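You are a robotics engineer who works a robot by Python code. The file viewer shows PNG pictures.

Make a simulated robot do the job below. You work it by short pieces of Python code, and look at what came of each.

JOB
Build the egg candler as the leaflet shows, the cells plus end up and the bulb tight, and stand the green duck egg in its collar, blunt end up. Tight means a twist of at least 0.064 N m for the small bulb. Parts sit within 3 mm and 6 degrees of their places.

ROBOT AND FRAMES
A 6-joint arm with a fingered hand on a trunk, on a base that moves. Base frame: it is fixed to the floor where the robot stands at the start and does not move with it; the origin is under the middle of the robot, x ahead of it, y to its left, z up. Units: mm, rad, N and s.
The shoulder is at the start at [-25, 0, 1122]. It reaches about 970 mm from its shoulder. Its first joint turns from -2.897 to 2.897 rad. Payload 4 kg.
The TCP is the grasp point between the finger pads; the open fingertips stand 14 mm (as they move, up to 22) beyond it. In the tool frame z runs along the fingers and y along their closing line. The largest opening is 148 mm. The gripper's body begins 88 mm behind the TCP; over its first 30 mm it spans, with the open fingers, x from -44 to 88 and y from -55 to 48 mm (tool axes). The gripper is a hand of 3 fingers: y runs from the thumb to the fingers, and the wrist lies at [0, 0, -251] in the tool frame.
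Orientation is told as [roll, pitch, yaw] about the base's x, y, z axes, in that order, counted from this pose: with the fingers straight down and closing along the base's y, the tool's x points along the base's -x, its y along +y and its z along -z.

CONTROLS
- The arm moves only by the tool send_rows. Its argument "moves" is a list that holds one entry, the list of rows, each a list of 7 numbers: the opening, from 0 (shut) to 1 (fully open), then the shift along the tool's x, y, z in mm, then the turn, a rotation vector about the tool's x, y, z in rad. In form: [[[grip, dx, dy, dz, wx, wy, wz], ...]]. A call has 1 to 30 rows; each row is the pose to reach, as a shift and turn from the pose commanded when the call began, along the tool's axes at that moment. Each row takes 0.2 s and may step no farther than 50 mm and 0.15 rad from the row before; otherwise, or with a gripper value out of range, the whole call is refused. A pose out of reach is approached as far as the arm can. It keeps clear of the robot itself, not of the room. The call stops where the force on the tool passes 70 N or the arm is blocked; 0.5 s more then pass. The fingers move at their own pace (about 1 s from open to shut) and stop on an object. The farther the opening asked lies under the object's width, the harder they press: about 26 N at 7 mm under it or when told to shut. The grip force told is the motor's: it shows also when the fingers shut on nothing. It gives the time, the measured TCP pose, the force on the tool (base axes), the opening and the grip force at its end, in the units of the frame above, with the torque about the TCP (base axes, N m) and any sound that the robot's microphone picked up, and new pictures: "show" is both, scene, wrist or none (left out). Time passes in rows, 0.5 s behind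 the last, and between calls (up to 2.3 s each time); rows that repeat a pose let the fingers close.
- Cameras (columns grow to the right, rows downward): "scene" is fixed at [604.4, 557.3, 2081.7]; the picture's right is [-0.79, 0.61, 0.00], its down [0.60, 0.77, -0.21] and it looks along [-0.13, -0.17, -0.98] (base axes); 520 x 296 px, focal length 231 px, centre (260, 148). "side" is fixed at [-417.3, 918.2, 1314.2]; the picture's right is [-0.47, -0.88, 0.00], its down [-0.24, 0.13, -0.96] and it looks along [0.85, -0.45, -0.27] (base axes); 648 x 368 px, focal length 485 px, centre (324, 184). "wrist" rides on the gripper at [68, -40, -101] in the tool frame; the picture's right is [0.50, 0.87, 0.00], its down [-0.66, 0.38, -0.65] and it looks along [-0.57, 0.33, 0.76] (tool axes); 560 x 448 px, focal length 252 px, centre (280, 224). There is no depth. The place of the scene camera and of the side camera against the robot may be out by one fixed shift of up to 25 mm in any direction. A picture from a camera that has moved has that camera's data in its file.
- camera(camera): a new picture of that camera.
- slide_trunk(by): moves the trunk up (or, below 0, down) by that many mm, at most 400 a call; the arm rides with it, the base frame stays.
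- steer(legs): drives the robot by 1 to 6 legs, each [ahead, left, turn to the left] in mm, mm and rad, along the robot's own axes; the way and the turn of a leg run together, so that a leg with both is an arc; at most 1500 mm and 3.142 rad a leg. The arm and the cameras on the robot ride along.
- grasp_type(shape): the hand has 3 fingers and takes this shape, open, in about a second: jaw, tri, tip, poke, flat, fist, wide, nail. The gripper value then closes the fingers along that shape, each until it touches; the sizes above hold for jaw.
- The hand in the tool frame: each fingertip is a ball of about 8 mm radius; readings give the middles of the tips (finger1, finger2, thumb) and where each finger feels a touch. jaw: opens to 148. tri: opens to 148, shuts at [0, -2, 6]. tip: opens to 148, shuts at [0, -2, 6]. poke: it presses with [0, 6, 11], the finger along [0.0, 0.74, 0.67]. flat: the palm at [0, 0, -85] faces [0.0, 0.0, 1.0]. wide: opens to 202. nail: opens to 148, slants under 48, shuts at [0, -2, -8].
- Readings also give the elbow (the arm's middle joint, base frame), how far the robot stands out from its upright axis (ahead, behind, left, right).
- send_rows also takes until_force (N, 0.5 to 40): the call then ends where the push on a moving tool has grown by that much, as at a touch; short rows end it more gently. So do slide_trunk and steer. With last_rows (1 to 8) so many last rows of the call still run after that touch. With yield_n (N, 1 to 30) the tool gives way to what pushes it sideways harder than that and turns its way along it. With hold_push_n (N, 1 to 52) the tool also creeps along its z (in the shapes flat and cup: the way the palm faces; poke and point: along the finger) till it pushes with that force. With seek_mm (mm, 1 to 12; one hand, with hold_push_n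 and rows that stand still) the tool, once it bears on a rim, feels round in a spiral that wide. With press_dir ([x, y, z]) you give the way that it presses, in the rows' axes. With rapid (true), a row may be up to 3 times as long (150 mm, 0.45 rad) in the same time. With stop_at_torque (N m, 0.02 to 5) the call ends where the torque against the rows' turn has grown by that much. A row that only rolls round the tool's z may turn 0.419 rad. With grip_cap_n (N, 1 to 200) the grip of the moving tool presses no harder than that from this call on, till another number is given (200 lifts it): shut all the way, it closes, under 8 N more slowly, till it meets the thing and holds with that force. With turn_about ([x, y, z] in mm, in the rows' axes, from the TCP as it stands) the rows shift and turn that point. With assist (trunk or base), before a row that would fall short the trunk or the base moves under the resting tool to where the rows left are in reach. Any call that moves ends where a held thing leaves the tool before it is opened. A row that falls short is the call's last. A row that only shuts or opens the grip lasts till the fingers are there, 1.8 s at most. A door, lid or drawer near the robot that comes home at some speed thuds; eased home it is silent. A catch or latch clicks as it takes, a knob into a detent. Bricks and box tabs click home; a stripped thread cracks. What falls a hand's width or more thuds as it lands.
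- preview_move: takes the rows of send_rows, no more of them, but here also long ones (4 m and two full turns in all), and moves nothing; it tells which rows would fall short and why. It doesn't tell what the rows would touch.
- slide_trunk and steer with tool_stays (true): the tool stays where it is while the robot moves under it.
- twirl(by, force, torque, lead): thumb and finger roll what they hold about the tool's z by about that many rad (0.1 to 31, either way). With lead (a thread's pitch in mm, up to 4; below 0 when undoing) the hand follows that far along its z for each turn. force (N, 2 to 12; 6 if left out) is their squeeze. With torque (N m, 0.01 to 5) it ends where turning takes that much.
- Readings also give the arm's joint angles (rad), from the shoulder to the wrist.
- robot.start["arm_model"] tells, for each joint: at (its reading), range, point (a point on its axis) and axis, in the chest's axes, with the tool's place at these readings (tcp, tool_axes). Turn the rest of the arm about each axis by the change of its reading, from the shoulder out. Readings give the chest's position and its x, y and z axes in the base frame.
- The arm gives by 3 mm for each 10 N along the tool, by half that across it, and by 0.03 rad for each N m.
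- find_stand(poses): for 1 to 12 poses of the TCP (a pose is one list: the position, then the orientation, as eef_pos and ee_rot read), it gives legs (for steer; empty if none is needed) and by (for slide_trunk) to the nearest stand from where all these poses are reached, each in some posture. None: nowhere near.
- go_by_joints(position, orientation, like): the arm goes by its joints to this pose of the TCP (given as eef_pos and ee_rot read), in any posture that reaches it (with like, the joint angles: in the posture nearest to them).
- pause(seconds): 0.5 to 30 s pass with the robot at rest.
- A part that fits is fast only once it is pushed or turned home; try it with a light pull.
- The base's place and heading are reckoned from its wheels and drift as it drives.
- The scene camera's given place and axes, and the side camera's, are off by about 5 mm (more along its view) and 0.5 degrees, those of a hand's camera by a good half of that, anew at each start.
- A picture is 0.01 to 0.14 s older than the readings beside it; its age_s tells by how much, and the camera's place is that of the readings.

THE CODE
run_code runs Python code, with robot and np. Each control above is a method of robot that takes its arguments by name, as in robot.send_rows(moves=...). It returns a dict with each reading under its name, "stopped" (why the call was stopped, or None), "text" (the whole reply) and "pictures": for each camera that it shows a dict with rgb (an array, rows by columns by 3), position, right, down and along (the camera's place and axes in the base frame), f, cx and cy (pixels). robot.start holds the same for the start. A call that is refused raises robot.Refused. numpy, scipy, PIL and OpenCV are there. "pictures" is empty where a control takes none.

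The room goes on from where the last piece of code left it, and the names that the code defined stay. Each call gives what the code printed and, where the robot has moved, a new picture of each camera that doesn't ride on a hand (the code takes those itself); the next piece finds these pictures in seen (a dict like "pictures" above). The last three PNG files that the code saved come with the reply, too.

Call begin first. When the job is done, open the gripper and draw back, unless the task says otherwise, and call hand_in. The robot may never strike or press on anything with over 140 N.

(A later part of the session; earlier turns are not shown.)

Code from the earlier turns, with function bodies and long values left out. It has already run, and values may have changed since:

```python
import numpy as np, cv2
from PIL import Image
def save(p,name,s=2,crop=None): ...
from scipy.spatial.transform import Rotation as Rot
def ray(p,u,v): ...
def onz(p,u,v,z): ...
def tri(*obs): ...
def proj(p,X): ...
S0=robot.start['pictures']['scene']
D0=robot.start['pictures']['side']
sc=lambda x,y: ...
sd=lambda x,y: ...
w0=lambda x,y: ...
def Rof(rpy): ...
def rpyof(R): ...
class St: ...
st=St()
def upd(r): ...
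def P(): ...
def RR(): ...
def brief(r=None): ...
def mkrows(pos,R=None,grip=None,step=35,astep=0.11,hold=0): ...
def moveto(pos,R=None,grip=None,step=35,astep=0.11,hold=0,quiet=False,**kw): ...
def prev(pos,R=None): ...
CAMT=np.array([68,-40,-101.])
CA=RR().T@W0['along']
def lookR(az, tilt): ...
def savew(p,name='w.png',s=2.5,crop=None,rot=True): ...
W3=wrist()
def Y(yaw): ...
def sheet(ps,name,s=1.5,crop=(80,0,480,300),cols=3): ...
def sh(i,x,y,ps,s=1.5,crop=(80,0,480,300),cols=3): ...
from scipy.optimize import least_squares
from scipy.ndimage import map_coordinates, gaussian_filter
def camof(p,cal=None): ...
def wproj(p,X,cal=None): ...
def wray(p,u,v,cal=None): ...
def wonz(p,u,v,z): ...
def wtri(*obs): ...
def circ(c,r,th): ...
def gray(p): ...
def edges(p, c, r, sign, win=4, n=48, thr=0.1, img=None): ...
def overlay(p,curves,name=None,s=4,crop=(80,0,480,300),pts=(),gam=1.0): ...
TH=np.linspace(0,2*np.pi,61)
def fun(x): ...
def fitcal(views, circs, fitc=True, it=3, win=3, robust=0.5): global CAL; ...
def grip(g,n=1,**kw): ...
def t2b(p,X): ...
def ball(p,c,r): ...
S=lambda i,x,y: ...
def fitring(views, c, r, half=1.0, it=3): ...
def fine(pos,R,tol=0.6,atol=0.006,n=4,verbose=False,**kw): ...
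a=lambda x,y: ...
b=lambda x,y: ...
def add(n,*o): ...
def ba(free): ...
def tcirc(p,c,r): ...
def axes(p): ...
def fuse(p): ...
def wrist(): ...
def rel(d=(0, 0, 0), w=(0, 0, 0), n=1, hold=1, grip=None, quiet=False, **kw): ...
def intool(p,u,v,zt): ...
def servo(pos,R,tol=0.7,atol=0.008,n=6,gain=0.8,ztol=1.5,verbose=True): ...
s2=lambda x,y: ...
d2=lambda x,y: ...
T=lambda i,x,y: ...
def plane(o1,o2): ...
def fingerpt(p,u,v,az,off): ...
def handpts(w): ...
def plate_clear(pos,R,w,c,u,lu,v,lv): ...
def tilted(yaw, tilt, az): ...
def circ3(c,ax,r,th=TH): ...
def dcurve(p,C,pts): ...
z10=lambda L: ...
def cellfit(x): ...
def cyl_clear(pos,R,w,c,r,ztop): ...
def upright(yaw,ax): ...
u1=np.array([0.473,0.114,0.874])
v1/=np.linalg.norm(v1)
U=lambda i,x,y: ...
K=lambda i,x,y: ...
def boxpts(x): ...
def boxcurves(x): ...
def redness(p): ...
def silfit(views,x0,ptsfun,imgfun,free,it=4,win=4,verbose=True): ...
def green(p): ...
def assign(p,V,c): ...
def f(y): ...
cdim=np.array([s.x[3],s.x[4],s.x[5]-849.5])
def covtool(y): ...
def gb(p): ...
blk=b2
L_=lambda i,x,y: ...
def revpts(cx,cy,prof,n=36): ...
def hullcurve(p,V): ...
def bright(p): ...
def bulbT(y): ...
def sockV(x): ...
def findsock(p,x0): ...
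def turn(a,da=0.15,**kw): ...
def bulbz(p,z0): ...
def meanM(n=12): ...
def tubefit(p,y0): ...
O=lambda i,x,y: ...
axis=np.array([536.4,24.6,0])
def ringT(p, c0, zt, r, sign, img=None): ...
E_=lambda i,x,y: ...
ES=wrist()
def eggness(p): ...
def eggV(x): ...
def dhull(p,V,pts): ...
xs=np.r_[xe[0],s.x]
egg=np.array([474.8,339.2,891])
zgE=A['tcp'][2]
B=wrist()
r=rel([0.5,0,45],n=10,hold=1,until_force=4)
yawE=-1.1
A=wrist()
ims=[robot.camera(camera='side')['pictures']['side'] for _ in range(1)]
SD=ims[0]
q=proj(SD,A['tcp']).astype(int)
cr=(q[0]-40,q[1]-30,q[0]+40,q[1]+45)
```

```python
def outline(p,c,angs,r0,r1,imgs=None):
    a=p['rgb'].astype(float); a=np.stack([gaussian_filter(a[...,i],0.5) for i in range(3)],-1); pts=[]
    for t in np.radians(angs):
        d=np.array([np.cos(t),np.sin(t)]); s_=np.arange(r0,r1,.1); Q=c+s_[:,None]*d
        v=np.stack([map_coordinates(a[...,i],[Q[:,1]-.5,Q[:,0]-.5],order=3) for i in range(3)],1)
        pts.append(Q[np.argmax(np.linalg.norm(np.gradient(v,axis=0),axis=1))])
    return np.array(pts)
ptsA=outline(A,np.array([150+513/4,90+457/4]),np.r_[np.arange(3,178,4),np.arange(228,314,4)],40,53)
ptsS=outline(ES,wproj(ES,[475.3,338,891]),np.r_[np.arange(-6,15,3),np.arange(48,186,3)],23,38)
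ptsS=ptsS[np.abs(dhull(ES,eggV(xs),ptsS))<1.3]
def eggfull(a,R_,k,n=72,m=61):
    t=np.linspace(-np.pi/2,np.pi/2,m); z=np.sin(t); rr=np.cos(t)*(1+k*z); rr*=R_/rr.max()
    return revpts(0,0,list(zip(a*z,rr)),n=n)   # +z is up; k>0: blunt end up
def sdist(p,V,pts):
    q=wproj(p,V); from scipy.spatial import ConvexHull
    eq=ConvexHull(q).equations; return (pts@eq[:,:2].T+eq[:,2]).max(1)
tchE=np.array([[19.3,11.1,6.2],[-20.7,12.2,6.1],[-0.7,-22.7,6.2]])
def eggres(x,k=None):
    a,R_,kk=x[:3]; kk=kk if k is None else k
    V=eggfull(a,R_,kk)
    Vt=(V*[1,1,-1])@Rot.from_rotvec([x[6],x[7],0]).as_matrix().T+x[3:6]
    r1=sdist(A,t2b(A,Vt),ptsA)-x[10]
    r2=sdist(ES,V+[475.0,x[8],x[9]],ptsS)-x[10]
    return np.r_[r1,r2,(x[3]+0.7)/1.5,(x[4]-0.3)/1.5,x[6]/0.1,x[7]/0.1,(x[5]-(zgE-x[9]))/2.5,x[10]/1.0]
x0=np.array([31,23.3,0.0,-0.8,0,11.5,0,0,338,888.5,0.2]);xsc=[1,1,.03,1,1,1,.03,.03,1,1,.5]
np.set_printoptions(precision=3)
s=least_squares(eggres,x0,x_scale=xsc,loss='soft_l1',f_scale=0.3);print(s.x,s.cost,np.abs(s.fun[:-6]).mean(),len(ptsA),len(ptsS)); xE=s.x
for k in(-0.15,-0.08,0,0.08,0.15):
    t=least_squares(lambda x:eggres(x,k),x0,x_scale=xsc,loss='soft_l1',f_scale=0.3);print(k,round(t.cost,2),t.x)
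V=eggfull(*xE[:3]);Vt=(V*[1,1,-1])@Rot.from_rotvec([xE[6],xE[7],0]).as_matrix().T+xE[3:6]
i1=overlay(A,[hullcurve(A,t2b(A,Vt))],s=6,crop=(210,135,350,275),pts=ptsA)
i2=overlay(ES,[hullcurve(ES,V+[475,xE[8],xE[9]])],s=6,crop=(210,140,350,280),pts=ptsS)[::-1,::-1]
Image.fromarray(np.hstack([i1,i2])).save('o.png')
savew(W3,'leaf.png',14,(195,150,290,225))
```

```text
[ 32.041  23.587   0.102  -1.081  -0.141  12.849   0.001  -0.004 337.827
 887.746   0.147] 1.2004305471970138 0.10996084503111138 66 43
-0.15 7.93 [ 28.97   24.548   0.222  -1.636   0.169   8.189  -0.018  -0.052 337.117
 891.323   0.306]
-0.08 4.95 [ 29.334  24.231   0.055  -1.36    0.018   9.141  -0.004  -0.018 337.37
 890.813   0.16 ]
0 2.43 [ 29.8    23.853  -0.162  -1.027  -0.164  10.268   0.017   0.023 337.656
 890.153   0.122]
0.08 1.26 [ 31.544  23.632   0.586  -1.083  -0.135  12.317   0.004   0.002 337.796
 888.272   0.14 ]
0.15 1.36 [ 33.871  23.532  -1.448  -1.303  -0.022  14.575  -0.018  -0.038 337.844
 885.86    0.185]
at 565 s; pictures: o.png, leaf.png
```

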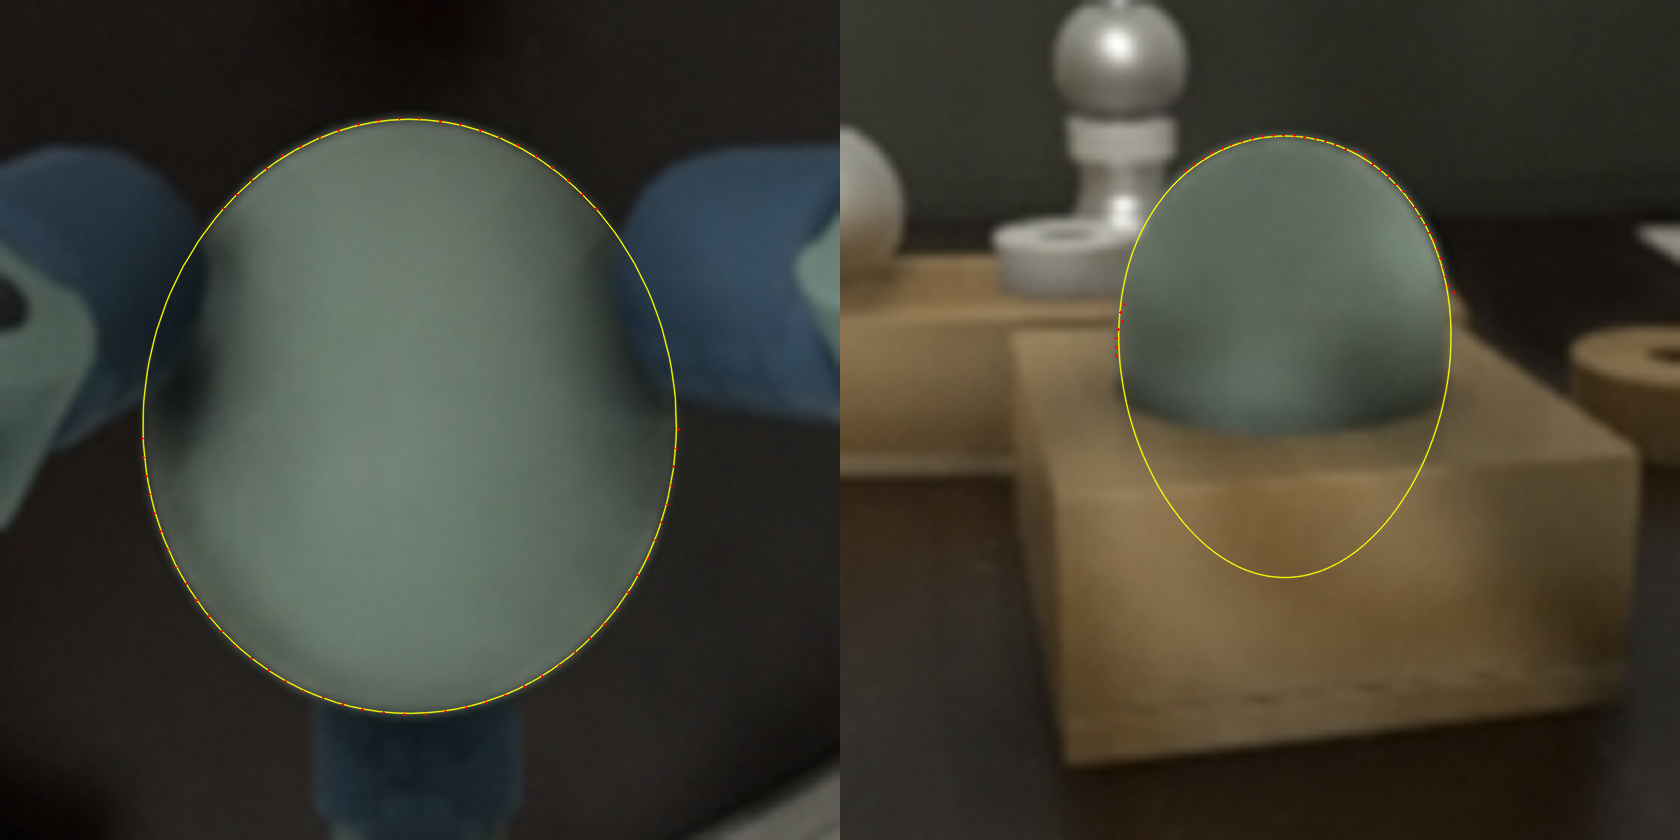

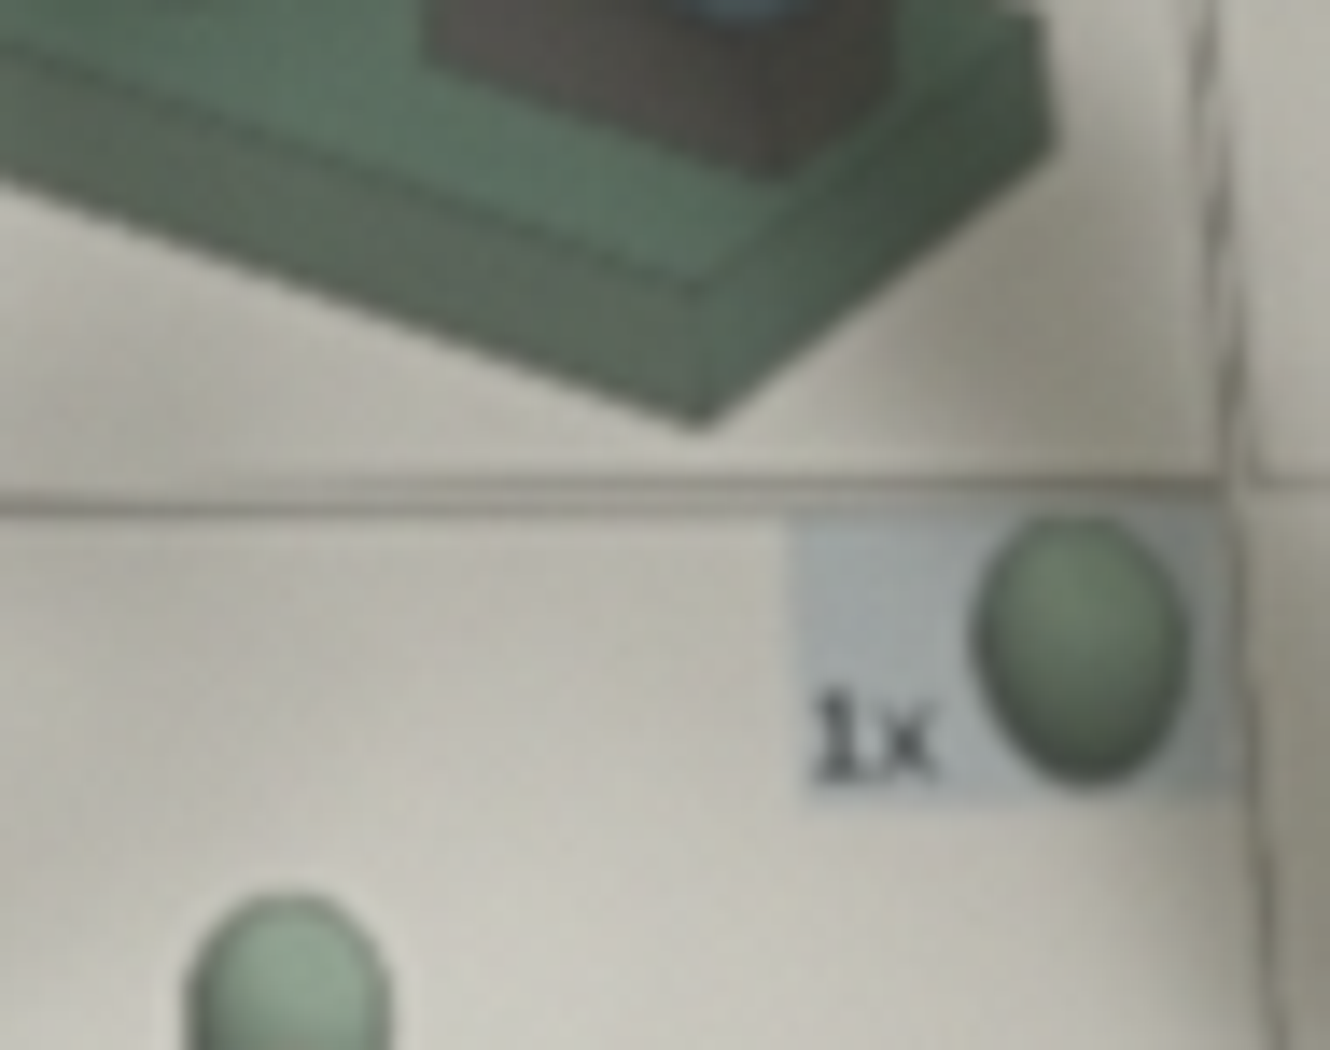

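```python
np.set_printoptions(precision=1)
moveto([465,215,1060],Y(yawE),step=15,quiet=True)
cax_=np.array([536.0,25.6,0]); offE=np.array([-1.1,-0.15,0])
tg=cax_-Y(yawE)@offE
moveto(tg+[0,0,1062],Y(yawE),step=15,quiet=True)
A=servo(tg+[0,0,1050],Y(yawE),tol=0.8,n=3); brief()
overlay(A,[hullcurve(A,t2b(A,Vt)),circ(cax_+[0,0,985.5],23.8,TH),circ(cax_+[0,0,985.5],28.7,TH)],'o.png',s=5,crop=(160,50,400,290),gam=0.7);
```

```text
err [ 0.   1.1 11. ] [0.4 2.6 3.7]
  err [ 0.5  0.4 -0.1] [-0.7  2.6  3.6]
t 571.4 pos [536.3, 26.8, 1050.2] rot [-0.002, 0.001, -1.097] F [-0.4, -0.6, -0.6] M [0.01, 0.05, -0.01] w 42.2 gf 7.8 stopped None
   | mean force: [0.1, -0.18, -0.59]
   | touch: [[18.7, 10.3, 5.7], [-20.9, 12.2, 6.2], [-1.1, -23.6, 6.4]]
   | joints allow a turn about the tool's z of: [3.491, -2.443]
at 571 s; pictures: scene, side, o.png
```

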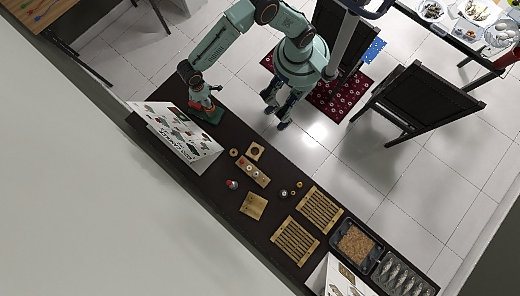

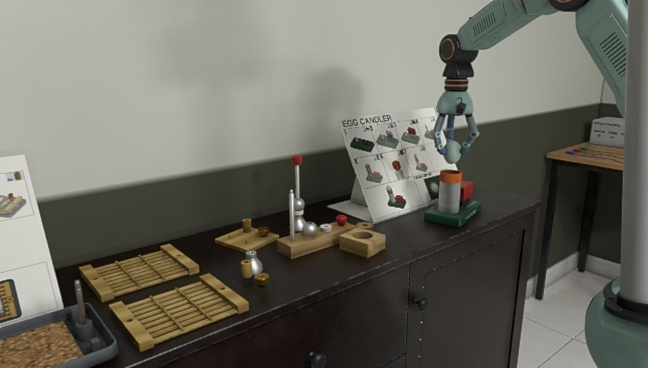

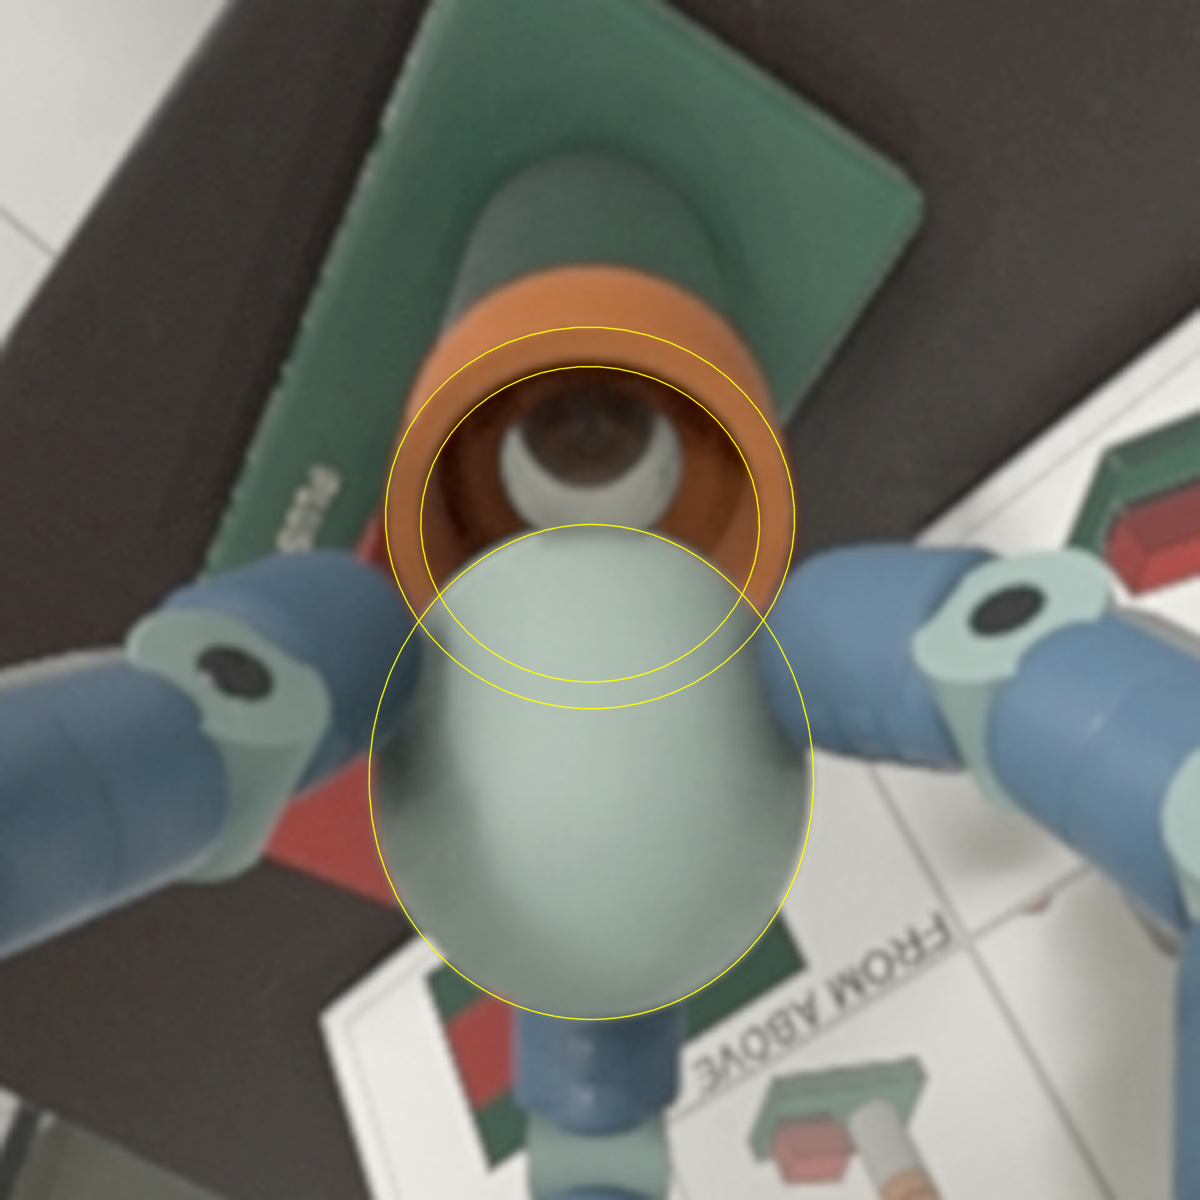

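```python
r=rel(tg+[0,0,1014]-A['tcp'],n=12,hold=2,until_force=1.8)
A=servo(tg+[0,0,1012],Y(yawE),tol=0.6,n=4)
r=rel([0,0,-14],n=20,hold=2,until_force=1.5)
B=wrist();print(B['tcp'],B['tcp']-tg)
ims=[overlay(p,[hullcurve(p,t2b(p,Vt)),circ(cax_+[0,0,985.5],23.8,TH)],s=4,crop=(170,80,390,290),gam=0.7) for p in [A,B]]
Image.fromarray(np.hstack(ims)).save('o.png')
save(robot.camera(camera='side')['pictures']['side'],'side.png',10,(410,140,500,225))
```

```text
t 574.4 pos [536.6, 25.6, 1016.4] rot [-0.002, 0.001, -1.097] F [-0.8, 0.6, -0.7] M [-0.01, 0.01, -0.01] w 42.0 gf 7.6 stopped None
   | mean force: [0.63, -0.46, -1.01]
   | touch: [[19.2, 11.4, 6.0], [-21.7, 11.8, 6.3], [-1.3, -22.8, 5.3]]
   | joints allow a turn about the tool's z of: [3.491, -2.443]
  err [ 0.9 -0.9  4.1] [-0.7  1.8  3.7]
  err [-0.8 -1.1 -0.6] [-0.7  2.4  3.6]
  err [ 0.5  0.1 -0.1] [0.2 2.5 3. ]
t 579.8 pos [538.0, 28.4, 1001.6] rot [-0.002, 0.001, -1.097] F [0.0, 0.4, 1.2] M [-0.03, 0.0, -0.01] w 41.8 gf 7.4 stopped stopped in row 17: the force on the tool changed by as much as was asked; the commanded pose now lies on the row's line, as far along as the tool got
   | touch: [[18.7, 9.9, 6.2], [-20.9, 10.8, 5.5], [-0.9, -22.6, 6.2]]
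   | joints allow a turn about the tool's z of: [3.491, -2.443]
   | stopped in row 17: the force on the tool changed by as much as was asked; the commanded pose now lies on the row's line, as far along as the tool got
[ 537.4   27.3 1001.2] [   1.8    0.7 1001.2]
at 580 s; pictures: scene, side, o.png, side.png
```

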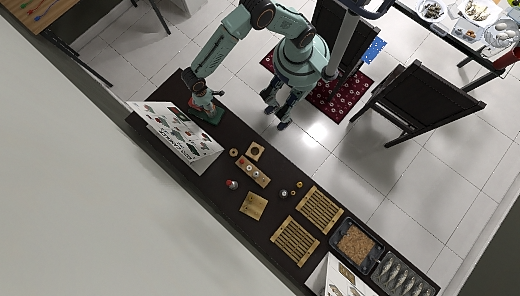

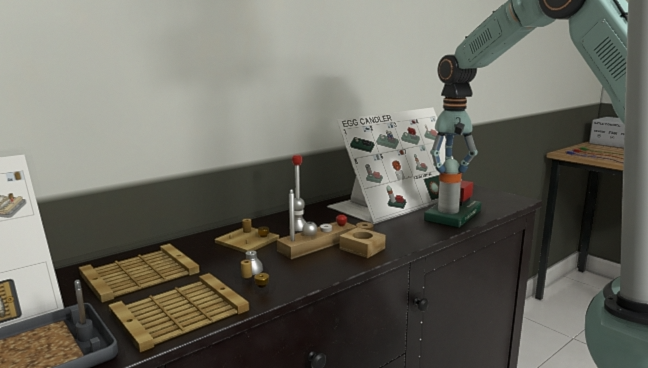

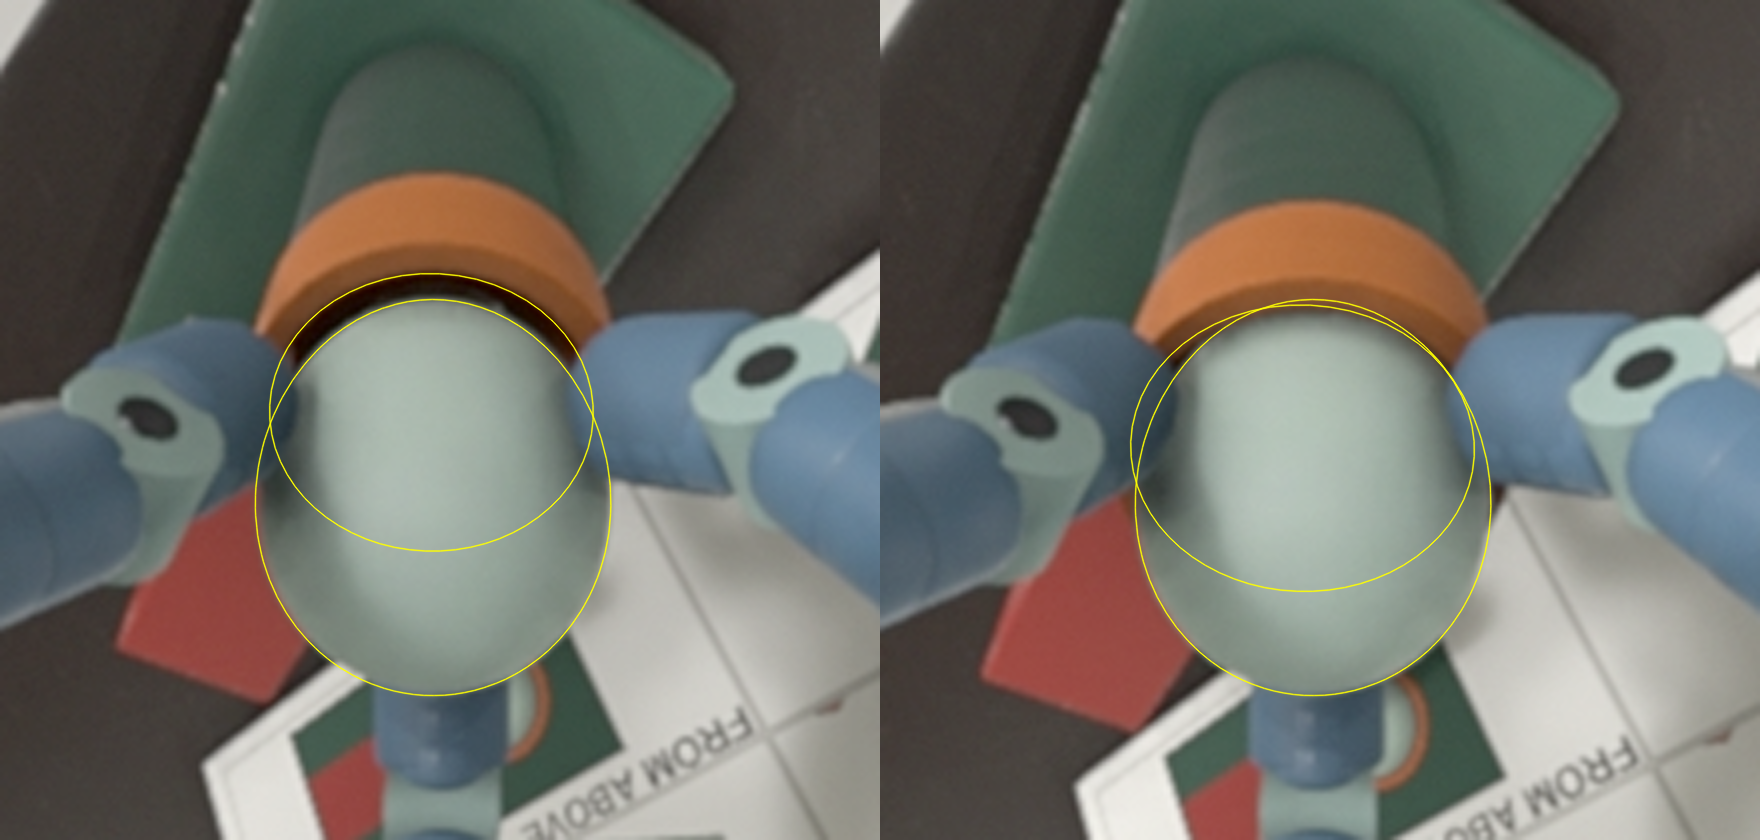

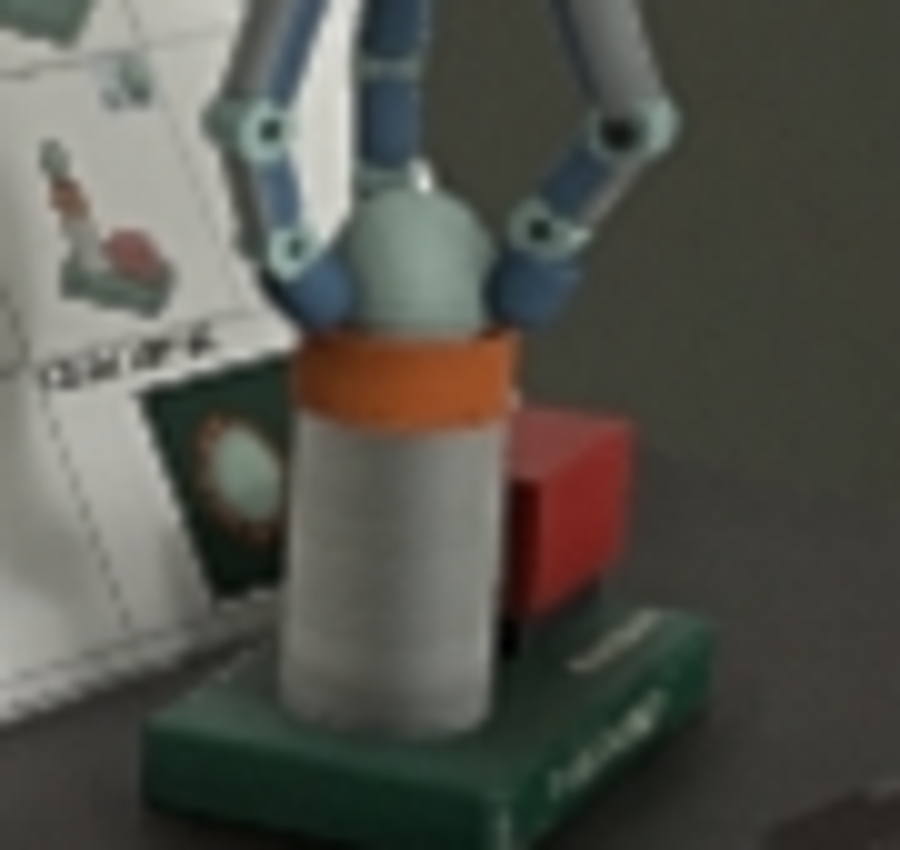

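```python
r=upd(robot.pause(seconds=3)); brief()
r=rel([-0.9,-0.6,0],n=2,hold=4,until_force=2.5)
r=rel(n=8,hold=0,hold_push_n=1.5)
r=upd(robot.pause(seconds=3)); brief()
B=wrist();print(B['tcp']-tg)
overlay(B,[hullcurve(B,t2b(B,Vt)),circ(cax_+[0,0,985.5],23.8,TH),circ(cax_+[0,0,985.5],28.7,TH),circ(axis+[0,0,875],27.5,TH)],'o.png',s=5,crop=(170,80,390,290),gam=0.7);
```

```text
t 582.8 pos [538.1, 28.4, 1001.6] rot [-0.002, 0.001, -1.097] F [-0.3, -0.6, -0.1] M [-0.01, 0.06, 0.02] w 41.9 gf 7.0 stopped None
   | mean force: [-0.14, -0.36, 0.17]
   | touch: [[19.7, 10.0, 6.4], [-21.8, 12.1, 6.3], [-1.5, -22.8, 5.6]]
t 584.1 pos [534.5, 27.2, 1002.3] rot [-0.002, 0.001, -1.097] F [1.2, -0.6, -1.1] M [0.01, -0.01, 0.0] w 42.0 gf 7.7 stopped None
   | mean force: [-0.09, 0.04, -0.76]
   | touch: [[19.0, 11.3, 6.2], [-19.9, 11.2, 6.7], [-0.1, -23.5, 6.5]]
   | joints allow a turn about the tool's z of: [3.491, -2.443]
t 586.2 pos [536.0, 26.2, 1001.1] rot [-0.002, 0.001, -1.097] F [-0.1, -0.5, 1.0] M [0.03, -0.02, 0.0] w 42.3 gf 7.6 stopped None
   | mean force: [0.32, 0.17, 1.14]
   | touch: [[19.0, 10.1, 6.0], [-21.0, 11.8, 6.3], [-0.8, -23.0, 6.5]]
   | joints allow a turn about the tool's z of: [3.491, -2.443]
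t 589.2 pos [535.9, 26.2, 1001.3] rot [-0.002, 0.001, -1.097] F [0.0, -0.5, 0.3] M [-0.02, -0.02, 0.01] w 42.2 gf 7.4 stopped None
   | mean force: [0.26, -0.27, 0.46]
   | touch: [[19.9, 9.4, 6.1], [-20.6, 11.6, 6.6], [-0.7, -23.1, 5.2]]
[  -0.1   -0.6 1001.4]
at 589 s; pictures: scene, side, o.png
```

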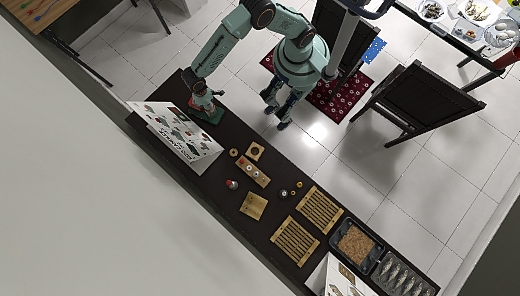

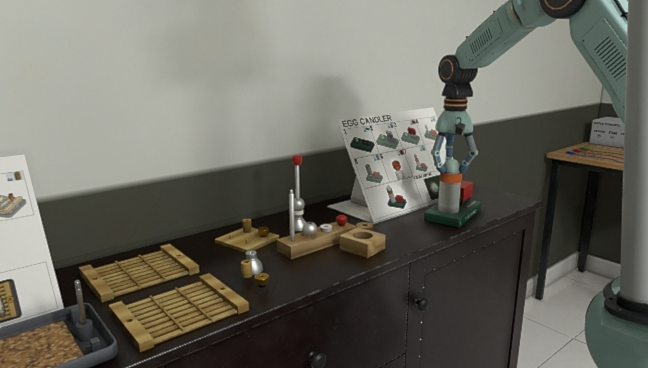

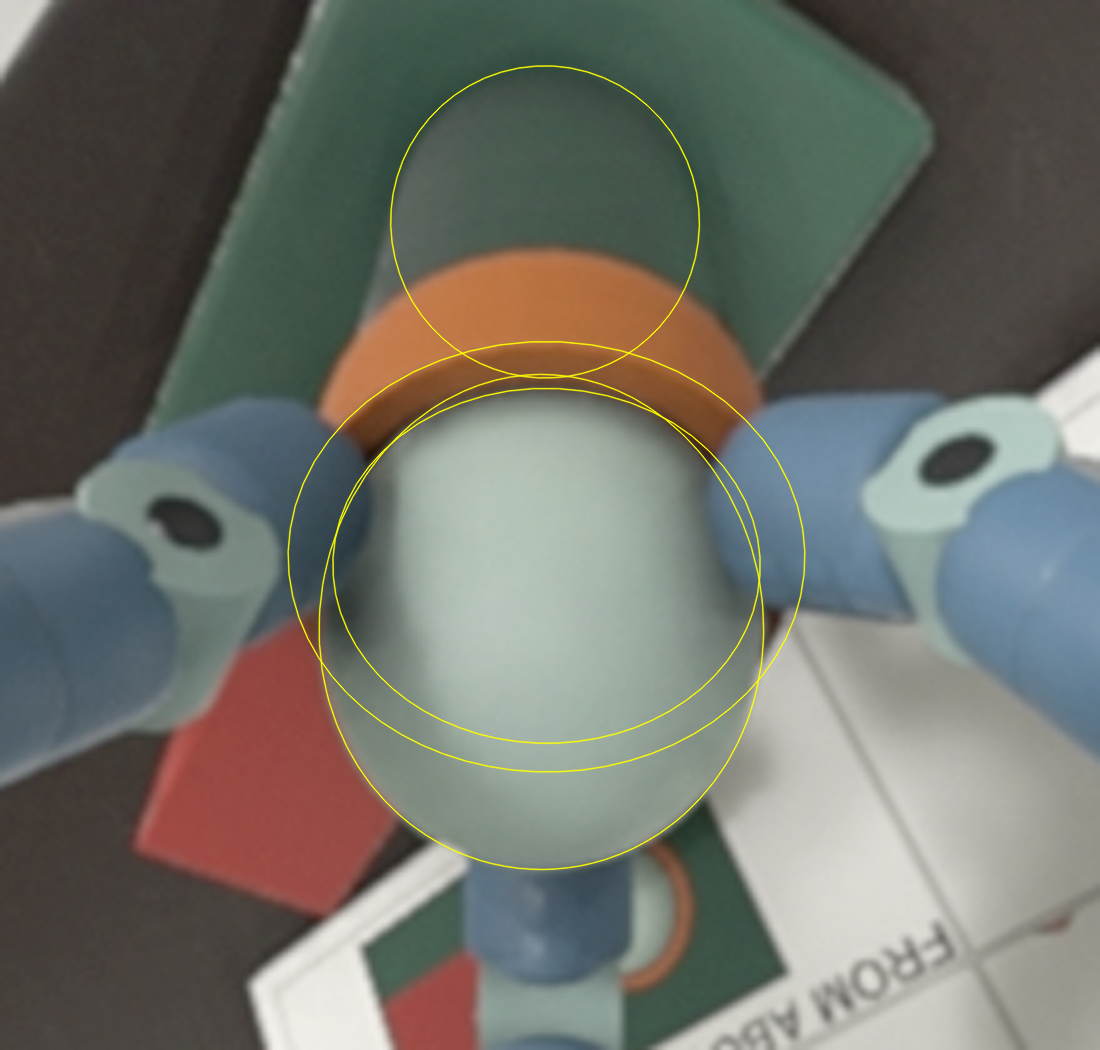

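```python
r=grip(0.0,n=3,grip_cap_n=2.5); brief()
rows=[[w/148,0,0,dz,0,0,0] for w,dz in[(46,0),(48,0),(50,-0.5),(53,-1.5),(56,-2.5),(60,-4),(64,-6),(64,-6)]]
st.grip=64/148
r=upd(robot.send_rows(moves=[[[float(x) for x in q] for q in rows]])); brief()
A=wrist()
r=rel([0,0,50],n=8,hold=1)
VF=[]
for yaw in (-3.2,-2.1,-1.0,0.2):
    moveto([536,25,1075],Y(yaw),grip=1.0,hold=2,quiet=True); VF.append(wrist())
sheet([A]+VF,'sheet.png')
save(robot.camera(camera='side')['pictures']['side'],'side.png',10,(410,140,500,230))
```

```text
t 590.3 pos [535.8, 26.3, 1001.6] rot [-0.002, 0.001, -1.097] F [-1.2, -0.5, 1.0] M [-0.01, 0.0, 0.0] w 41.7 gf 2.9 stopped None
   | mean force: [0.45, -0.23, 1.09]
   | touch: [[19.0, 11.5, 6.1], [-22.0, 12.0, 5.4], [-1.1, -23.3, 5.3]]
   | joints allow a turn about the tool's z of: [3.491, -2.443]
t 592.6 pos [534.6, 27.6, 1007.9] rot [-0.002, 0.001, -1.097] F [-0.5, 0.0, 0.1] M [-0.01, 0.02, 0.01] w 62.3 gf 0.1 stopped None
   | joints allow a turn about the tool's z of: [3.491, -2.443]
t 594.7 pos [534.5, 27.9, 1058.1] rot [-0.002, 0.001, -1.097] F [-0.3, -0.2, 0.2] M [0.01, -0.02, -0.02] w 62.4 gf 0.0 stopped None
   | joints allow a turn about the tool's z of: [3.491, -2.443]
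at 607 s; pictures: scene, side, sheet.png, side.png
```

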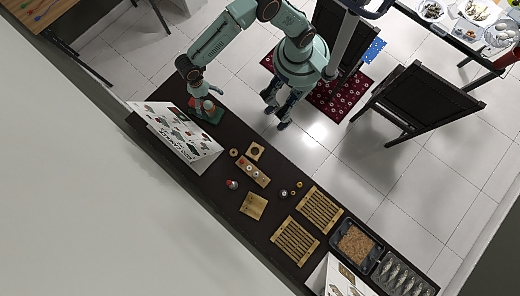

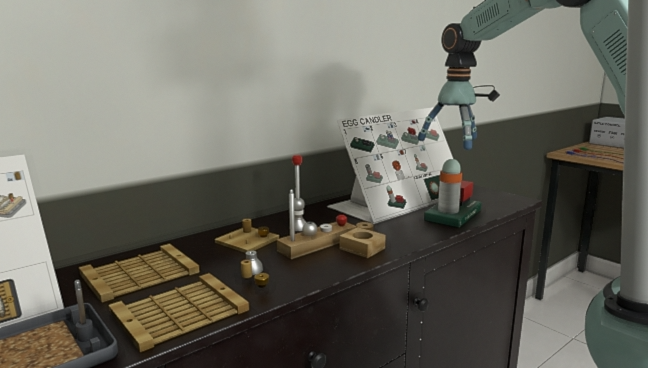

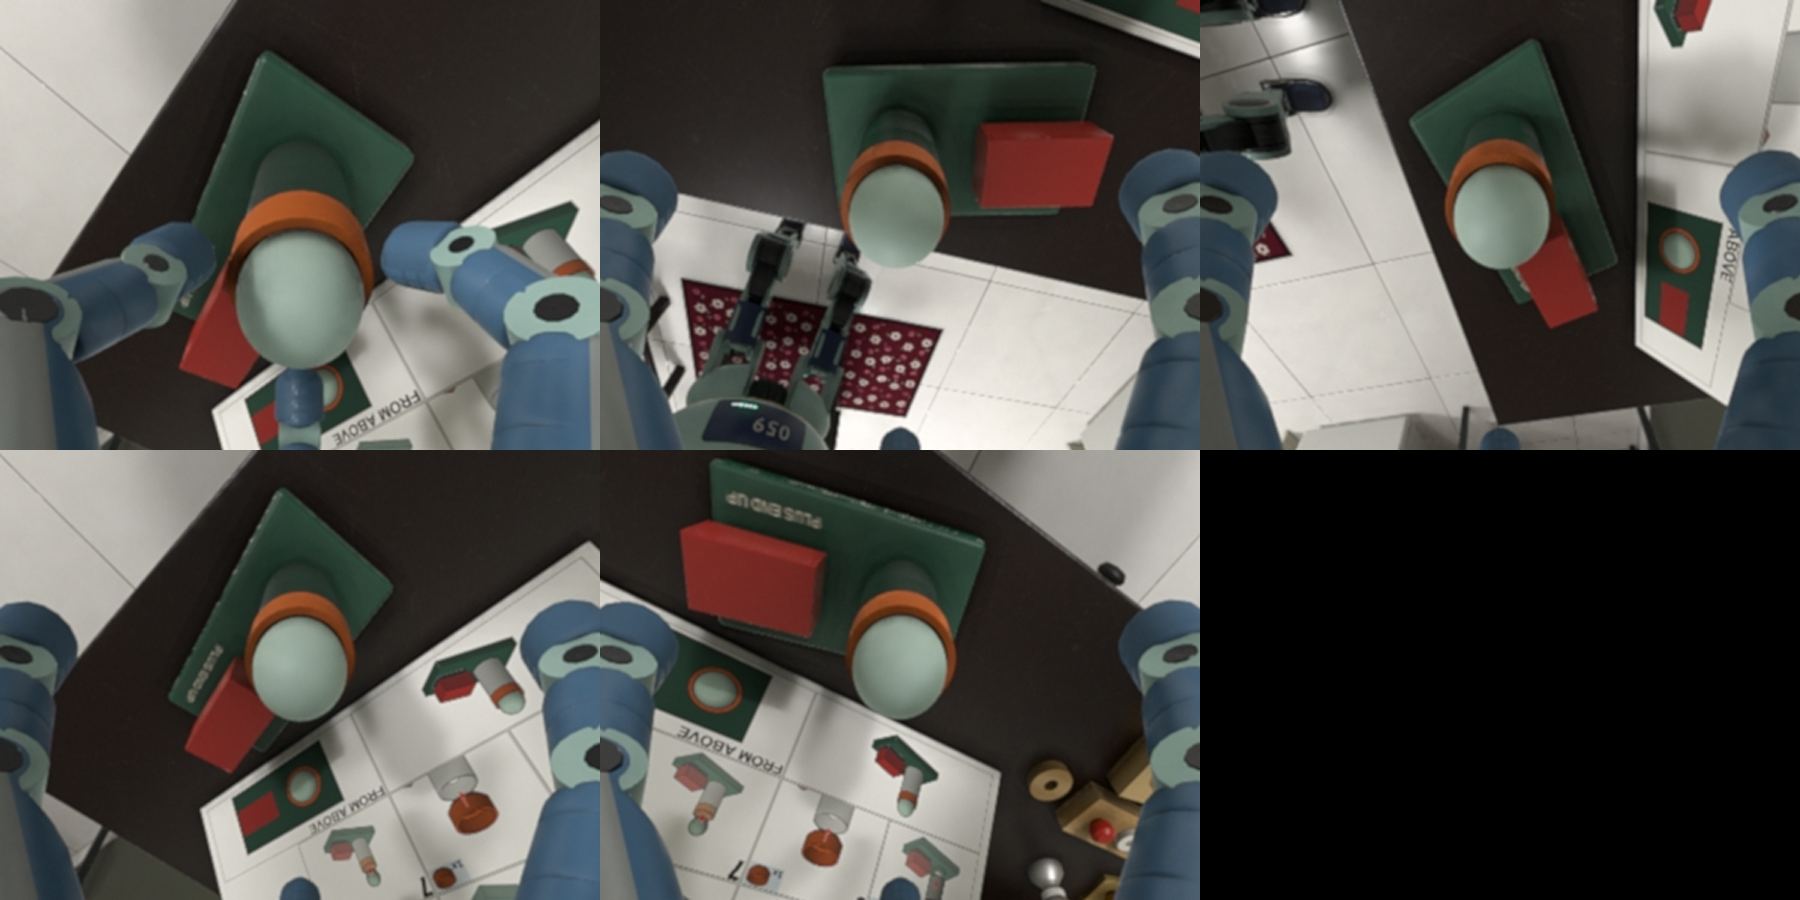

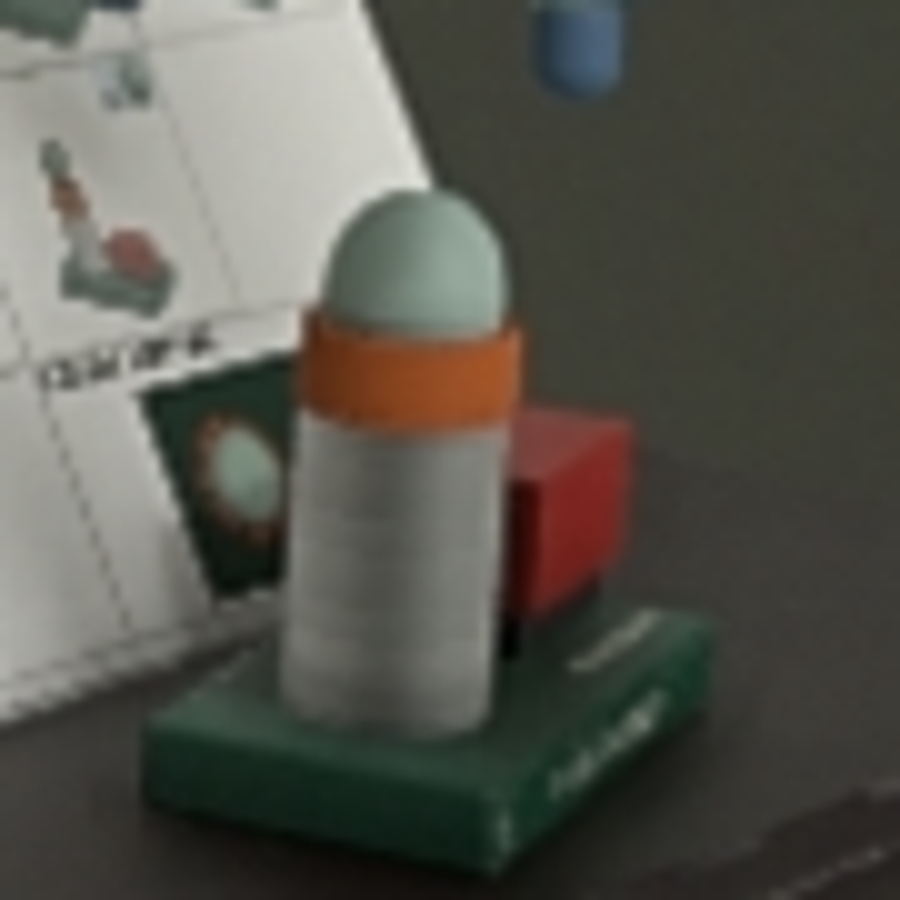

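```python
ec=np.array([536,25.5,975.])
Rv1=lookR(np.radians(15),np.radians(35)); p1=ec-(Rv1@CA)*270-Rv1@CAMT
Rv2=lookR(np.radians(-65),np.radians(35)); p2=ec-(Rv2@CA)*270-Rv2@CAMT
print(p1,p2)
print(cyl_clear(p1,Rv1,148,ec,30,1022),cyl_clear(p2,Rv2,148,ec,30,1022),plate_clear(p2,Rv2,148,np.array([599,226.7,855]),u1,300,v1,420))
moveto([410,0,1100],Y(0.0),quiet=True)
moveto(p1+[0,0,60],Rv1,quiet=True); moveto(p1,Rv1,hold=2); F1=wrist()
moveto(p1+[0,0,80],Rv1,quiet=True)
prev(p2+[0,0,80],Rv2)
moveto(p2+[-40,0,80],Rv2,quiet=True); moveto(p2,Rv2,hold=2); F2=wrist()
V=eggfull(*xE[:3])
ims=[overlay(p,[hullcurve(p,V+[536,25.6,988.5]),hullcurve(p,revpts(536.5,24.6,[(875,27.5),(961.3,27.5)])),circ([536,25.6,985.3],28.7,TH)]+boxcurves(np.r_[blk[:3],cdim[:2],888,928]),s=4,crop=(160,60,390,310))[::-1,::-1] for p in (F1,F2)]
Image.fromarray(np.hstack(ims)).save('o.png')
```

```text
[ 401.3   -9.3 1004. ] [ 478.3  152.1 1004. ]
37.605611872097604 37.60561187209763 (np.float64(113.62799811380938), array([68.4, 39.5,  5. ]))
t 611.6 pos [403.0, -9.9, 1007.1] rot [0.331, -0.51, -0.346] F [1.1, 1.0, 0.8] M [0.0, 0.03, 0.0] w 147.1 gf 0.0 stopped None
   | mean force: [-0.26, -0.21, -0.12]
   | joints allow a turn about the tool's z of: [6.109, 0.0]
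every row is in reach
fingertips at the last pose, as now bent (base frame): [[532.0, 211.0, 1056.0], [511.0, 89.0, 1125.0], [404.0, 150.0, 1055.0]]
t 617.0 pos [478.7, 152.4, 1004.2] rot [0.339, -0.518, -1.748] F [0.1, -0.1, 0.4] M [-0.03, 0.01, -0.01] w 147.1 gf 0.1 stopped None
   | mean force: [0.37, -0.68, -0.59]
   | joints allow a turn about the tool's z of: [1.745, -4.014]
at 617 s; pictures: scene, side, o.png
```

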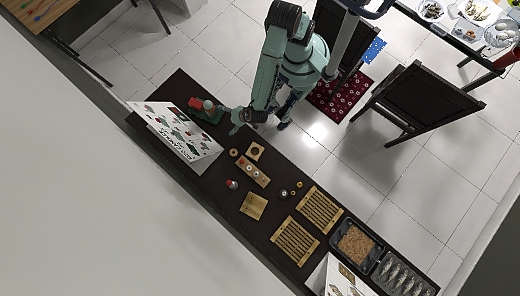

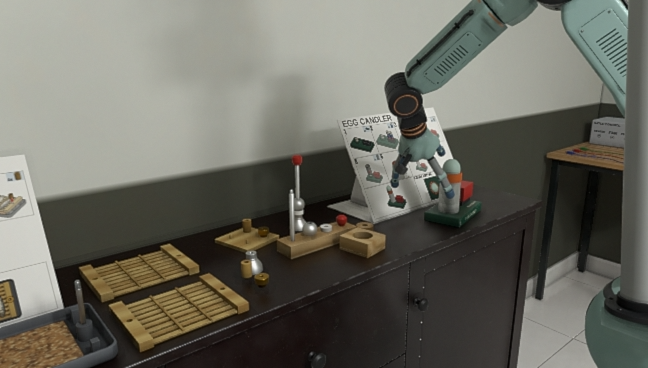

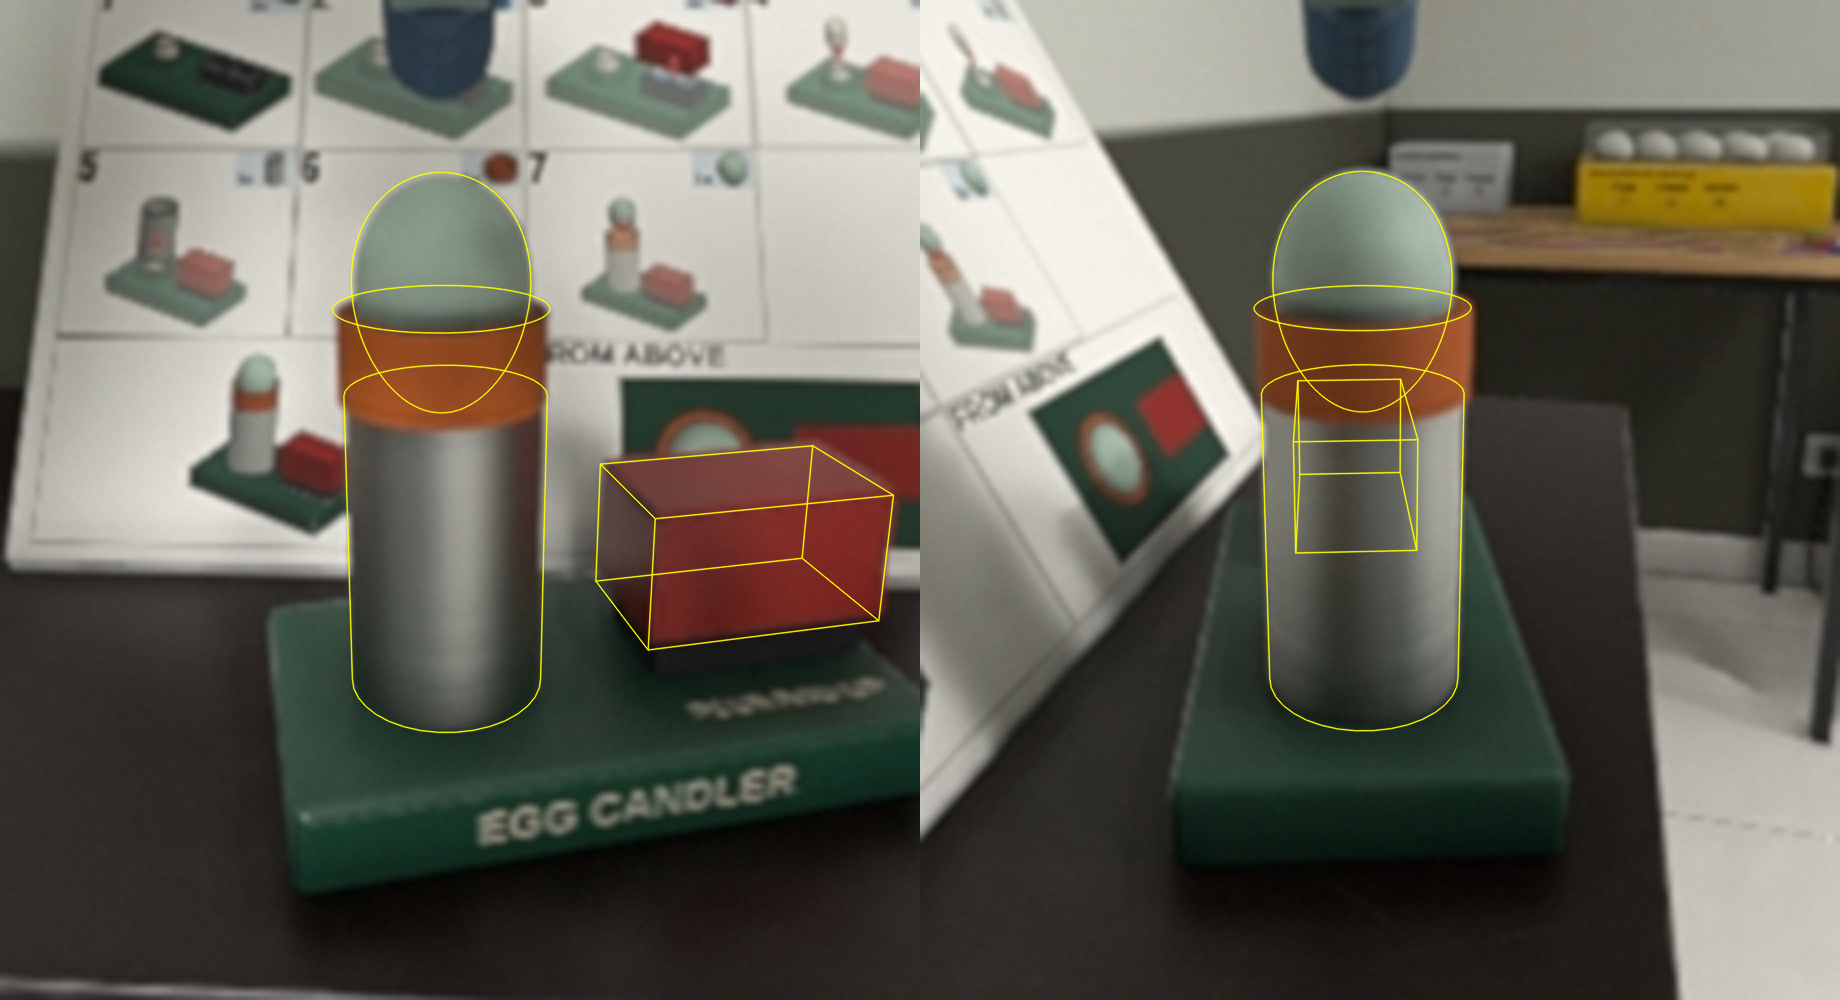

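```python
moveto(p2+[-50,20,90],Rv2,quiet=True)
moveto([340,60,1180],Y(-1.0),grip=1.0,hold=1,quiet=True)
moveto([330,-170,1190],Y(-0.5),hold=1)
r=upd(robot.pause(seconds=8)); brief()
Sf=robot.camera(camera='scene')['pictures']['scene']; Df=robot.camera(camera='side')['pictures']['side']
save(np.vstack([D0['rgb'][100:368,0:560],Df['rgb'][100:368,0:560]]),'side.png',2.8)
save(np.hstack([S0['rgb'][50:296,120:450],Sf['rgb'][50:296,120:450]]),'scene.png',2.8)
```

```text
t 622.3 pos [326.8, -174.2, 1192.5] rot [-0.001, -0.002, -0.504] F [-0.6, 0.5, 0.6] M [0.01, 0.01, 0.0] w 147.1 gf 0.1 stopped None
   | joints allow a turn about the tool's z of: [4.538, -1.222]
t 630.3 pos [326.7, -174.3, 1192.4] rot [-0.002, -0.002, -0.505] F [0.4, 0.2, 0.3] M [-0.03, -0.01, -0.01] w 147.1 gf 0.0 stopped None
   | mean force: [0.01, -0.02, 0.02]
at 630 s; pictures: scene, side, side.png, scene.png
```

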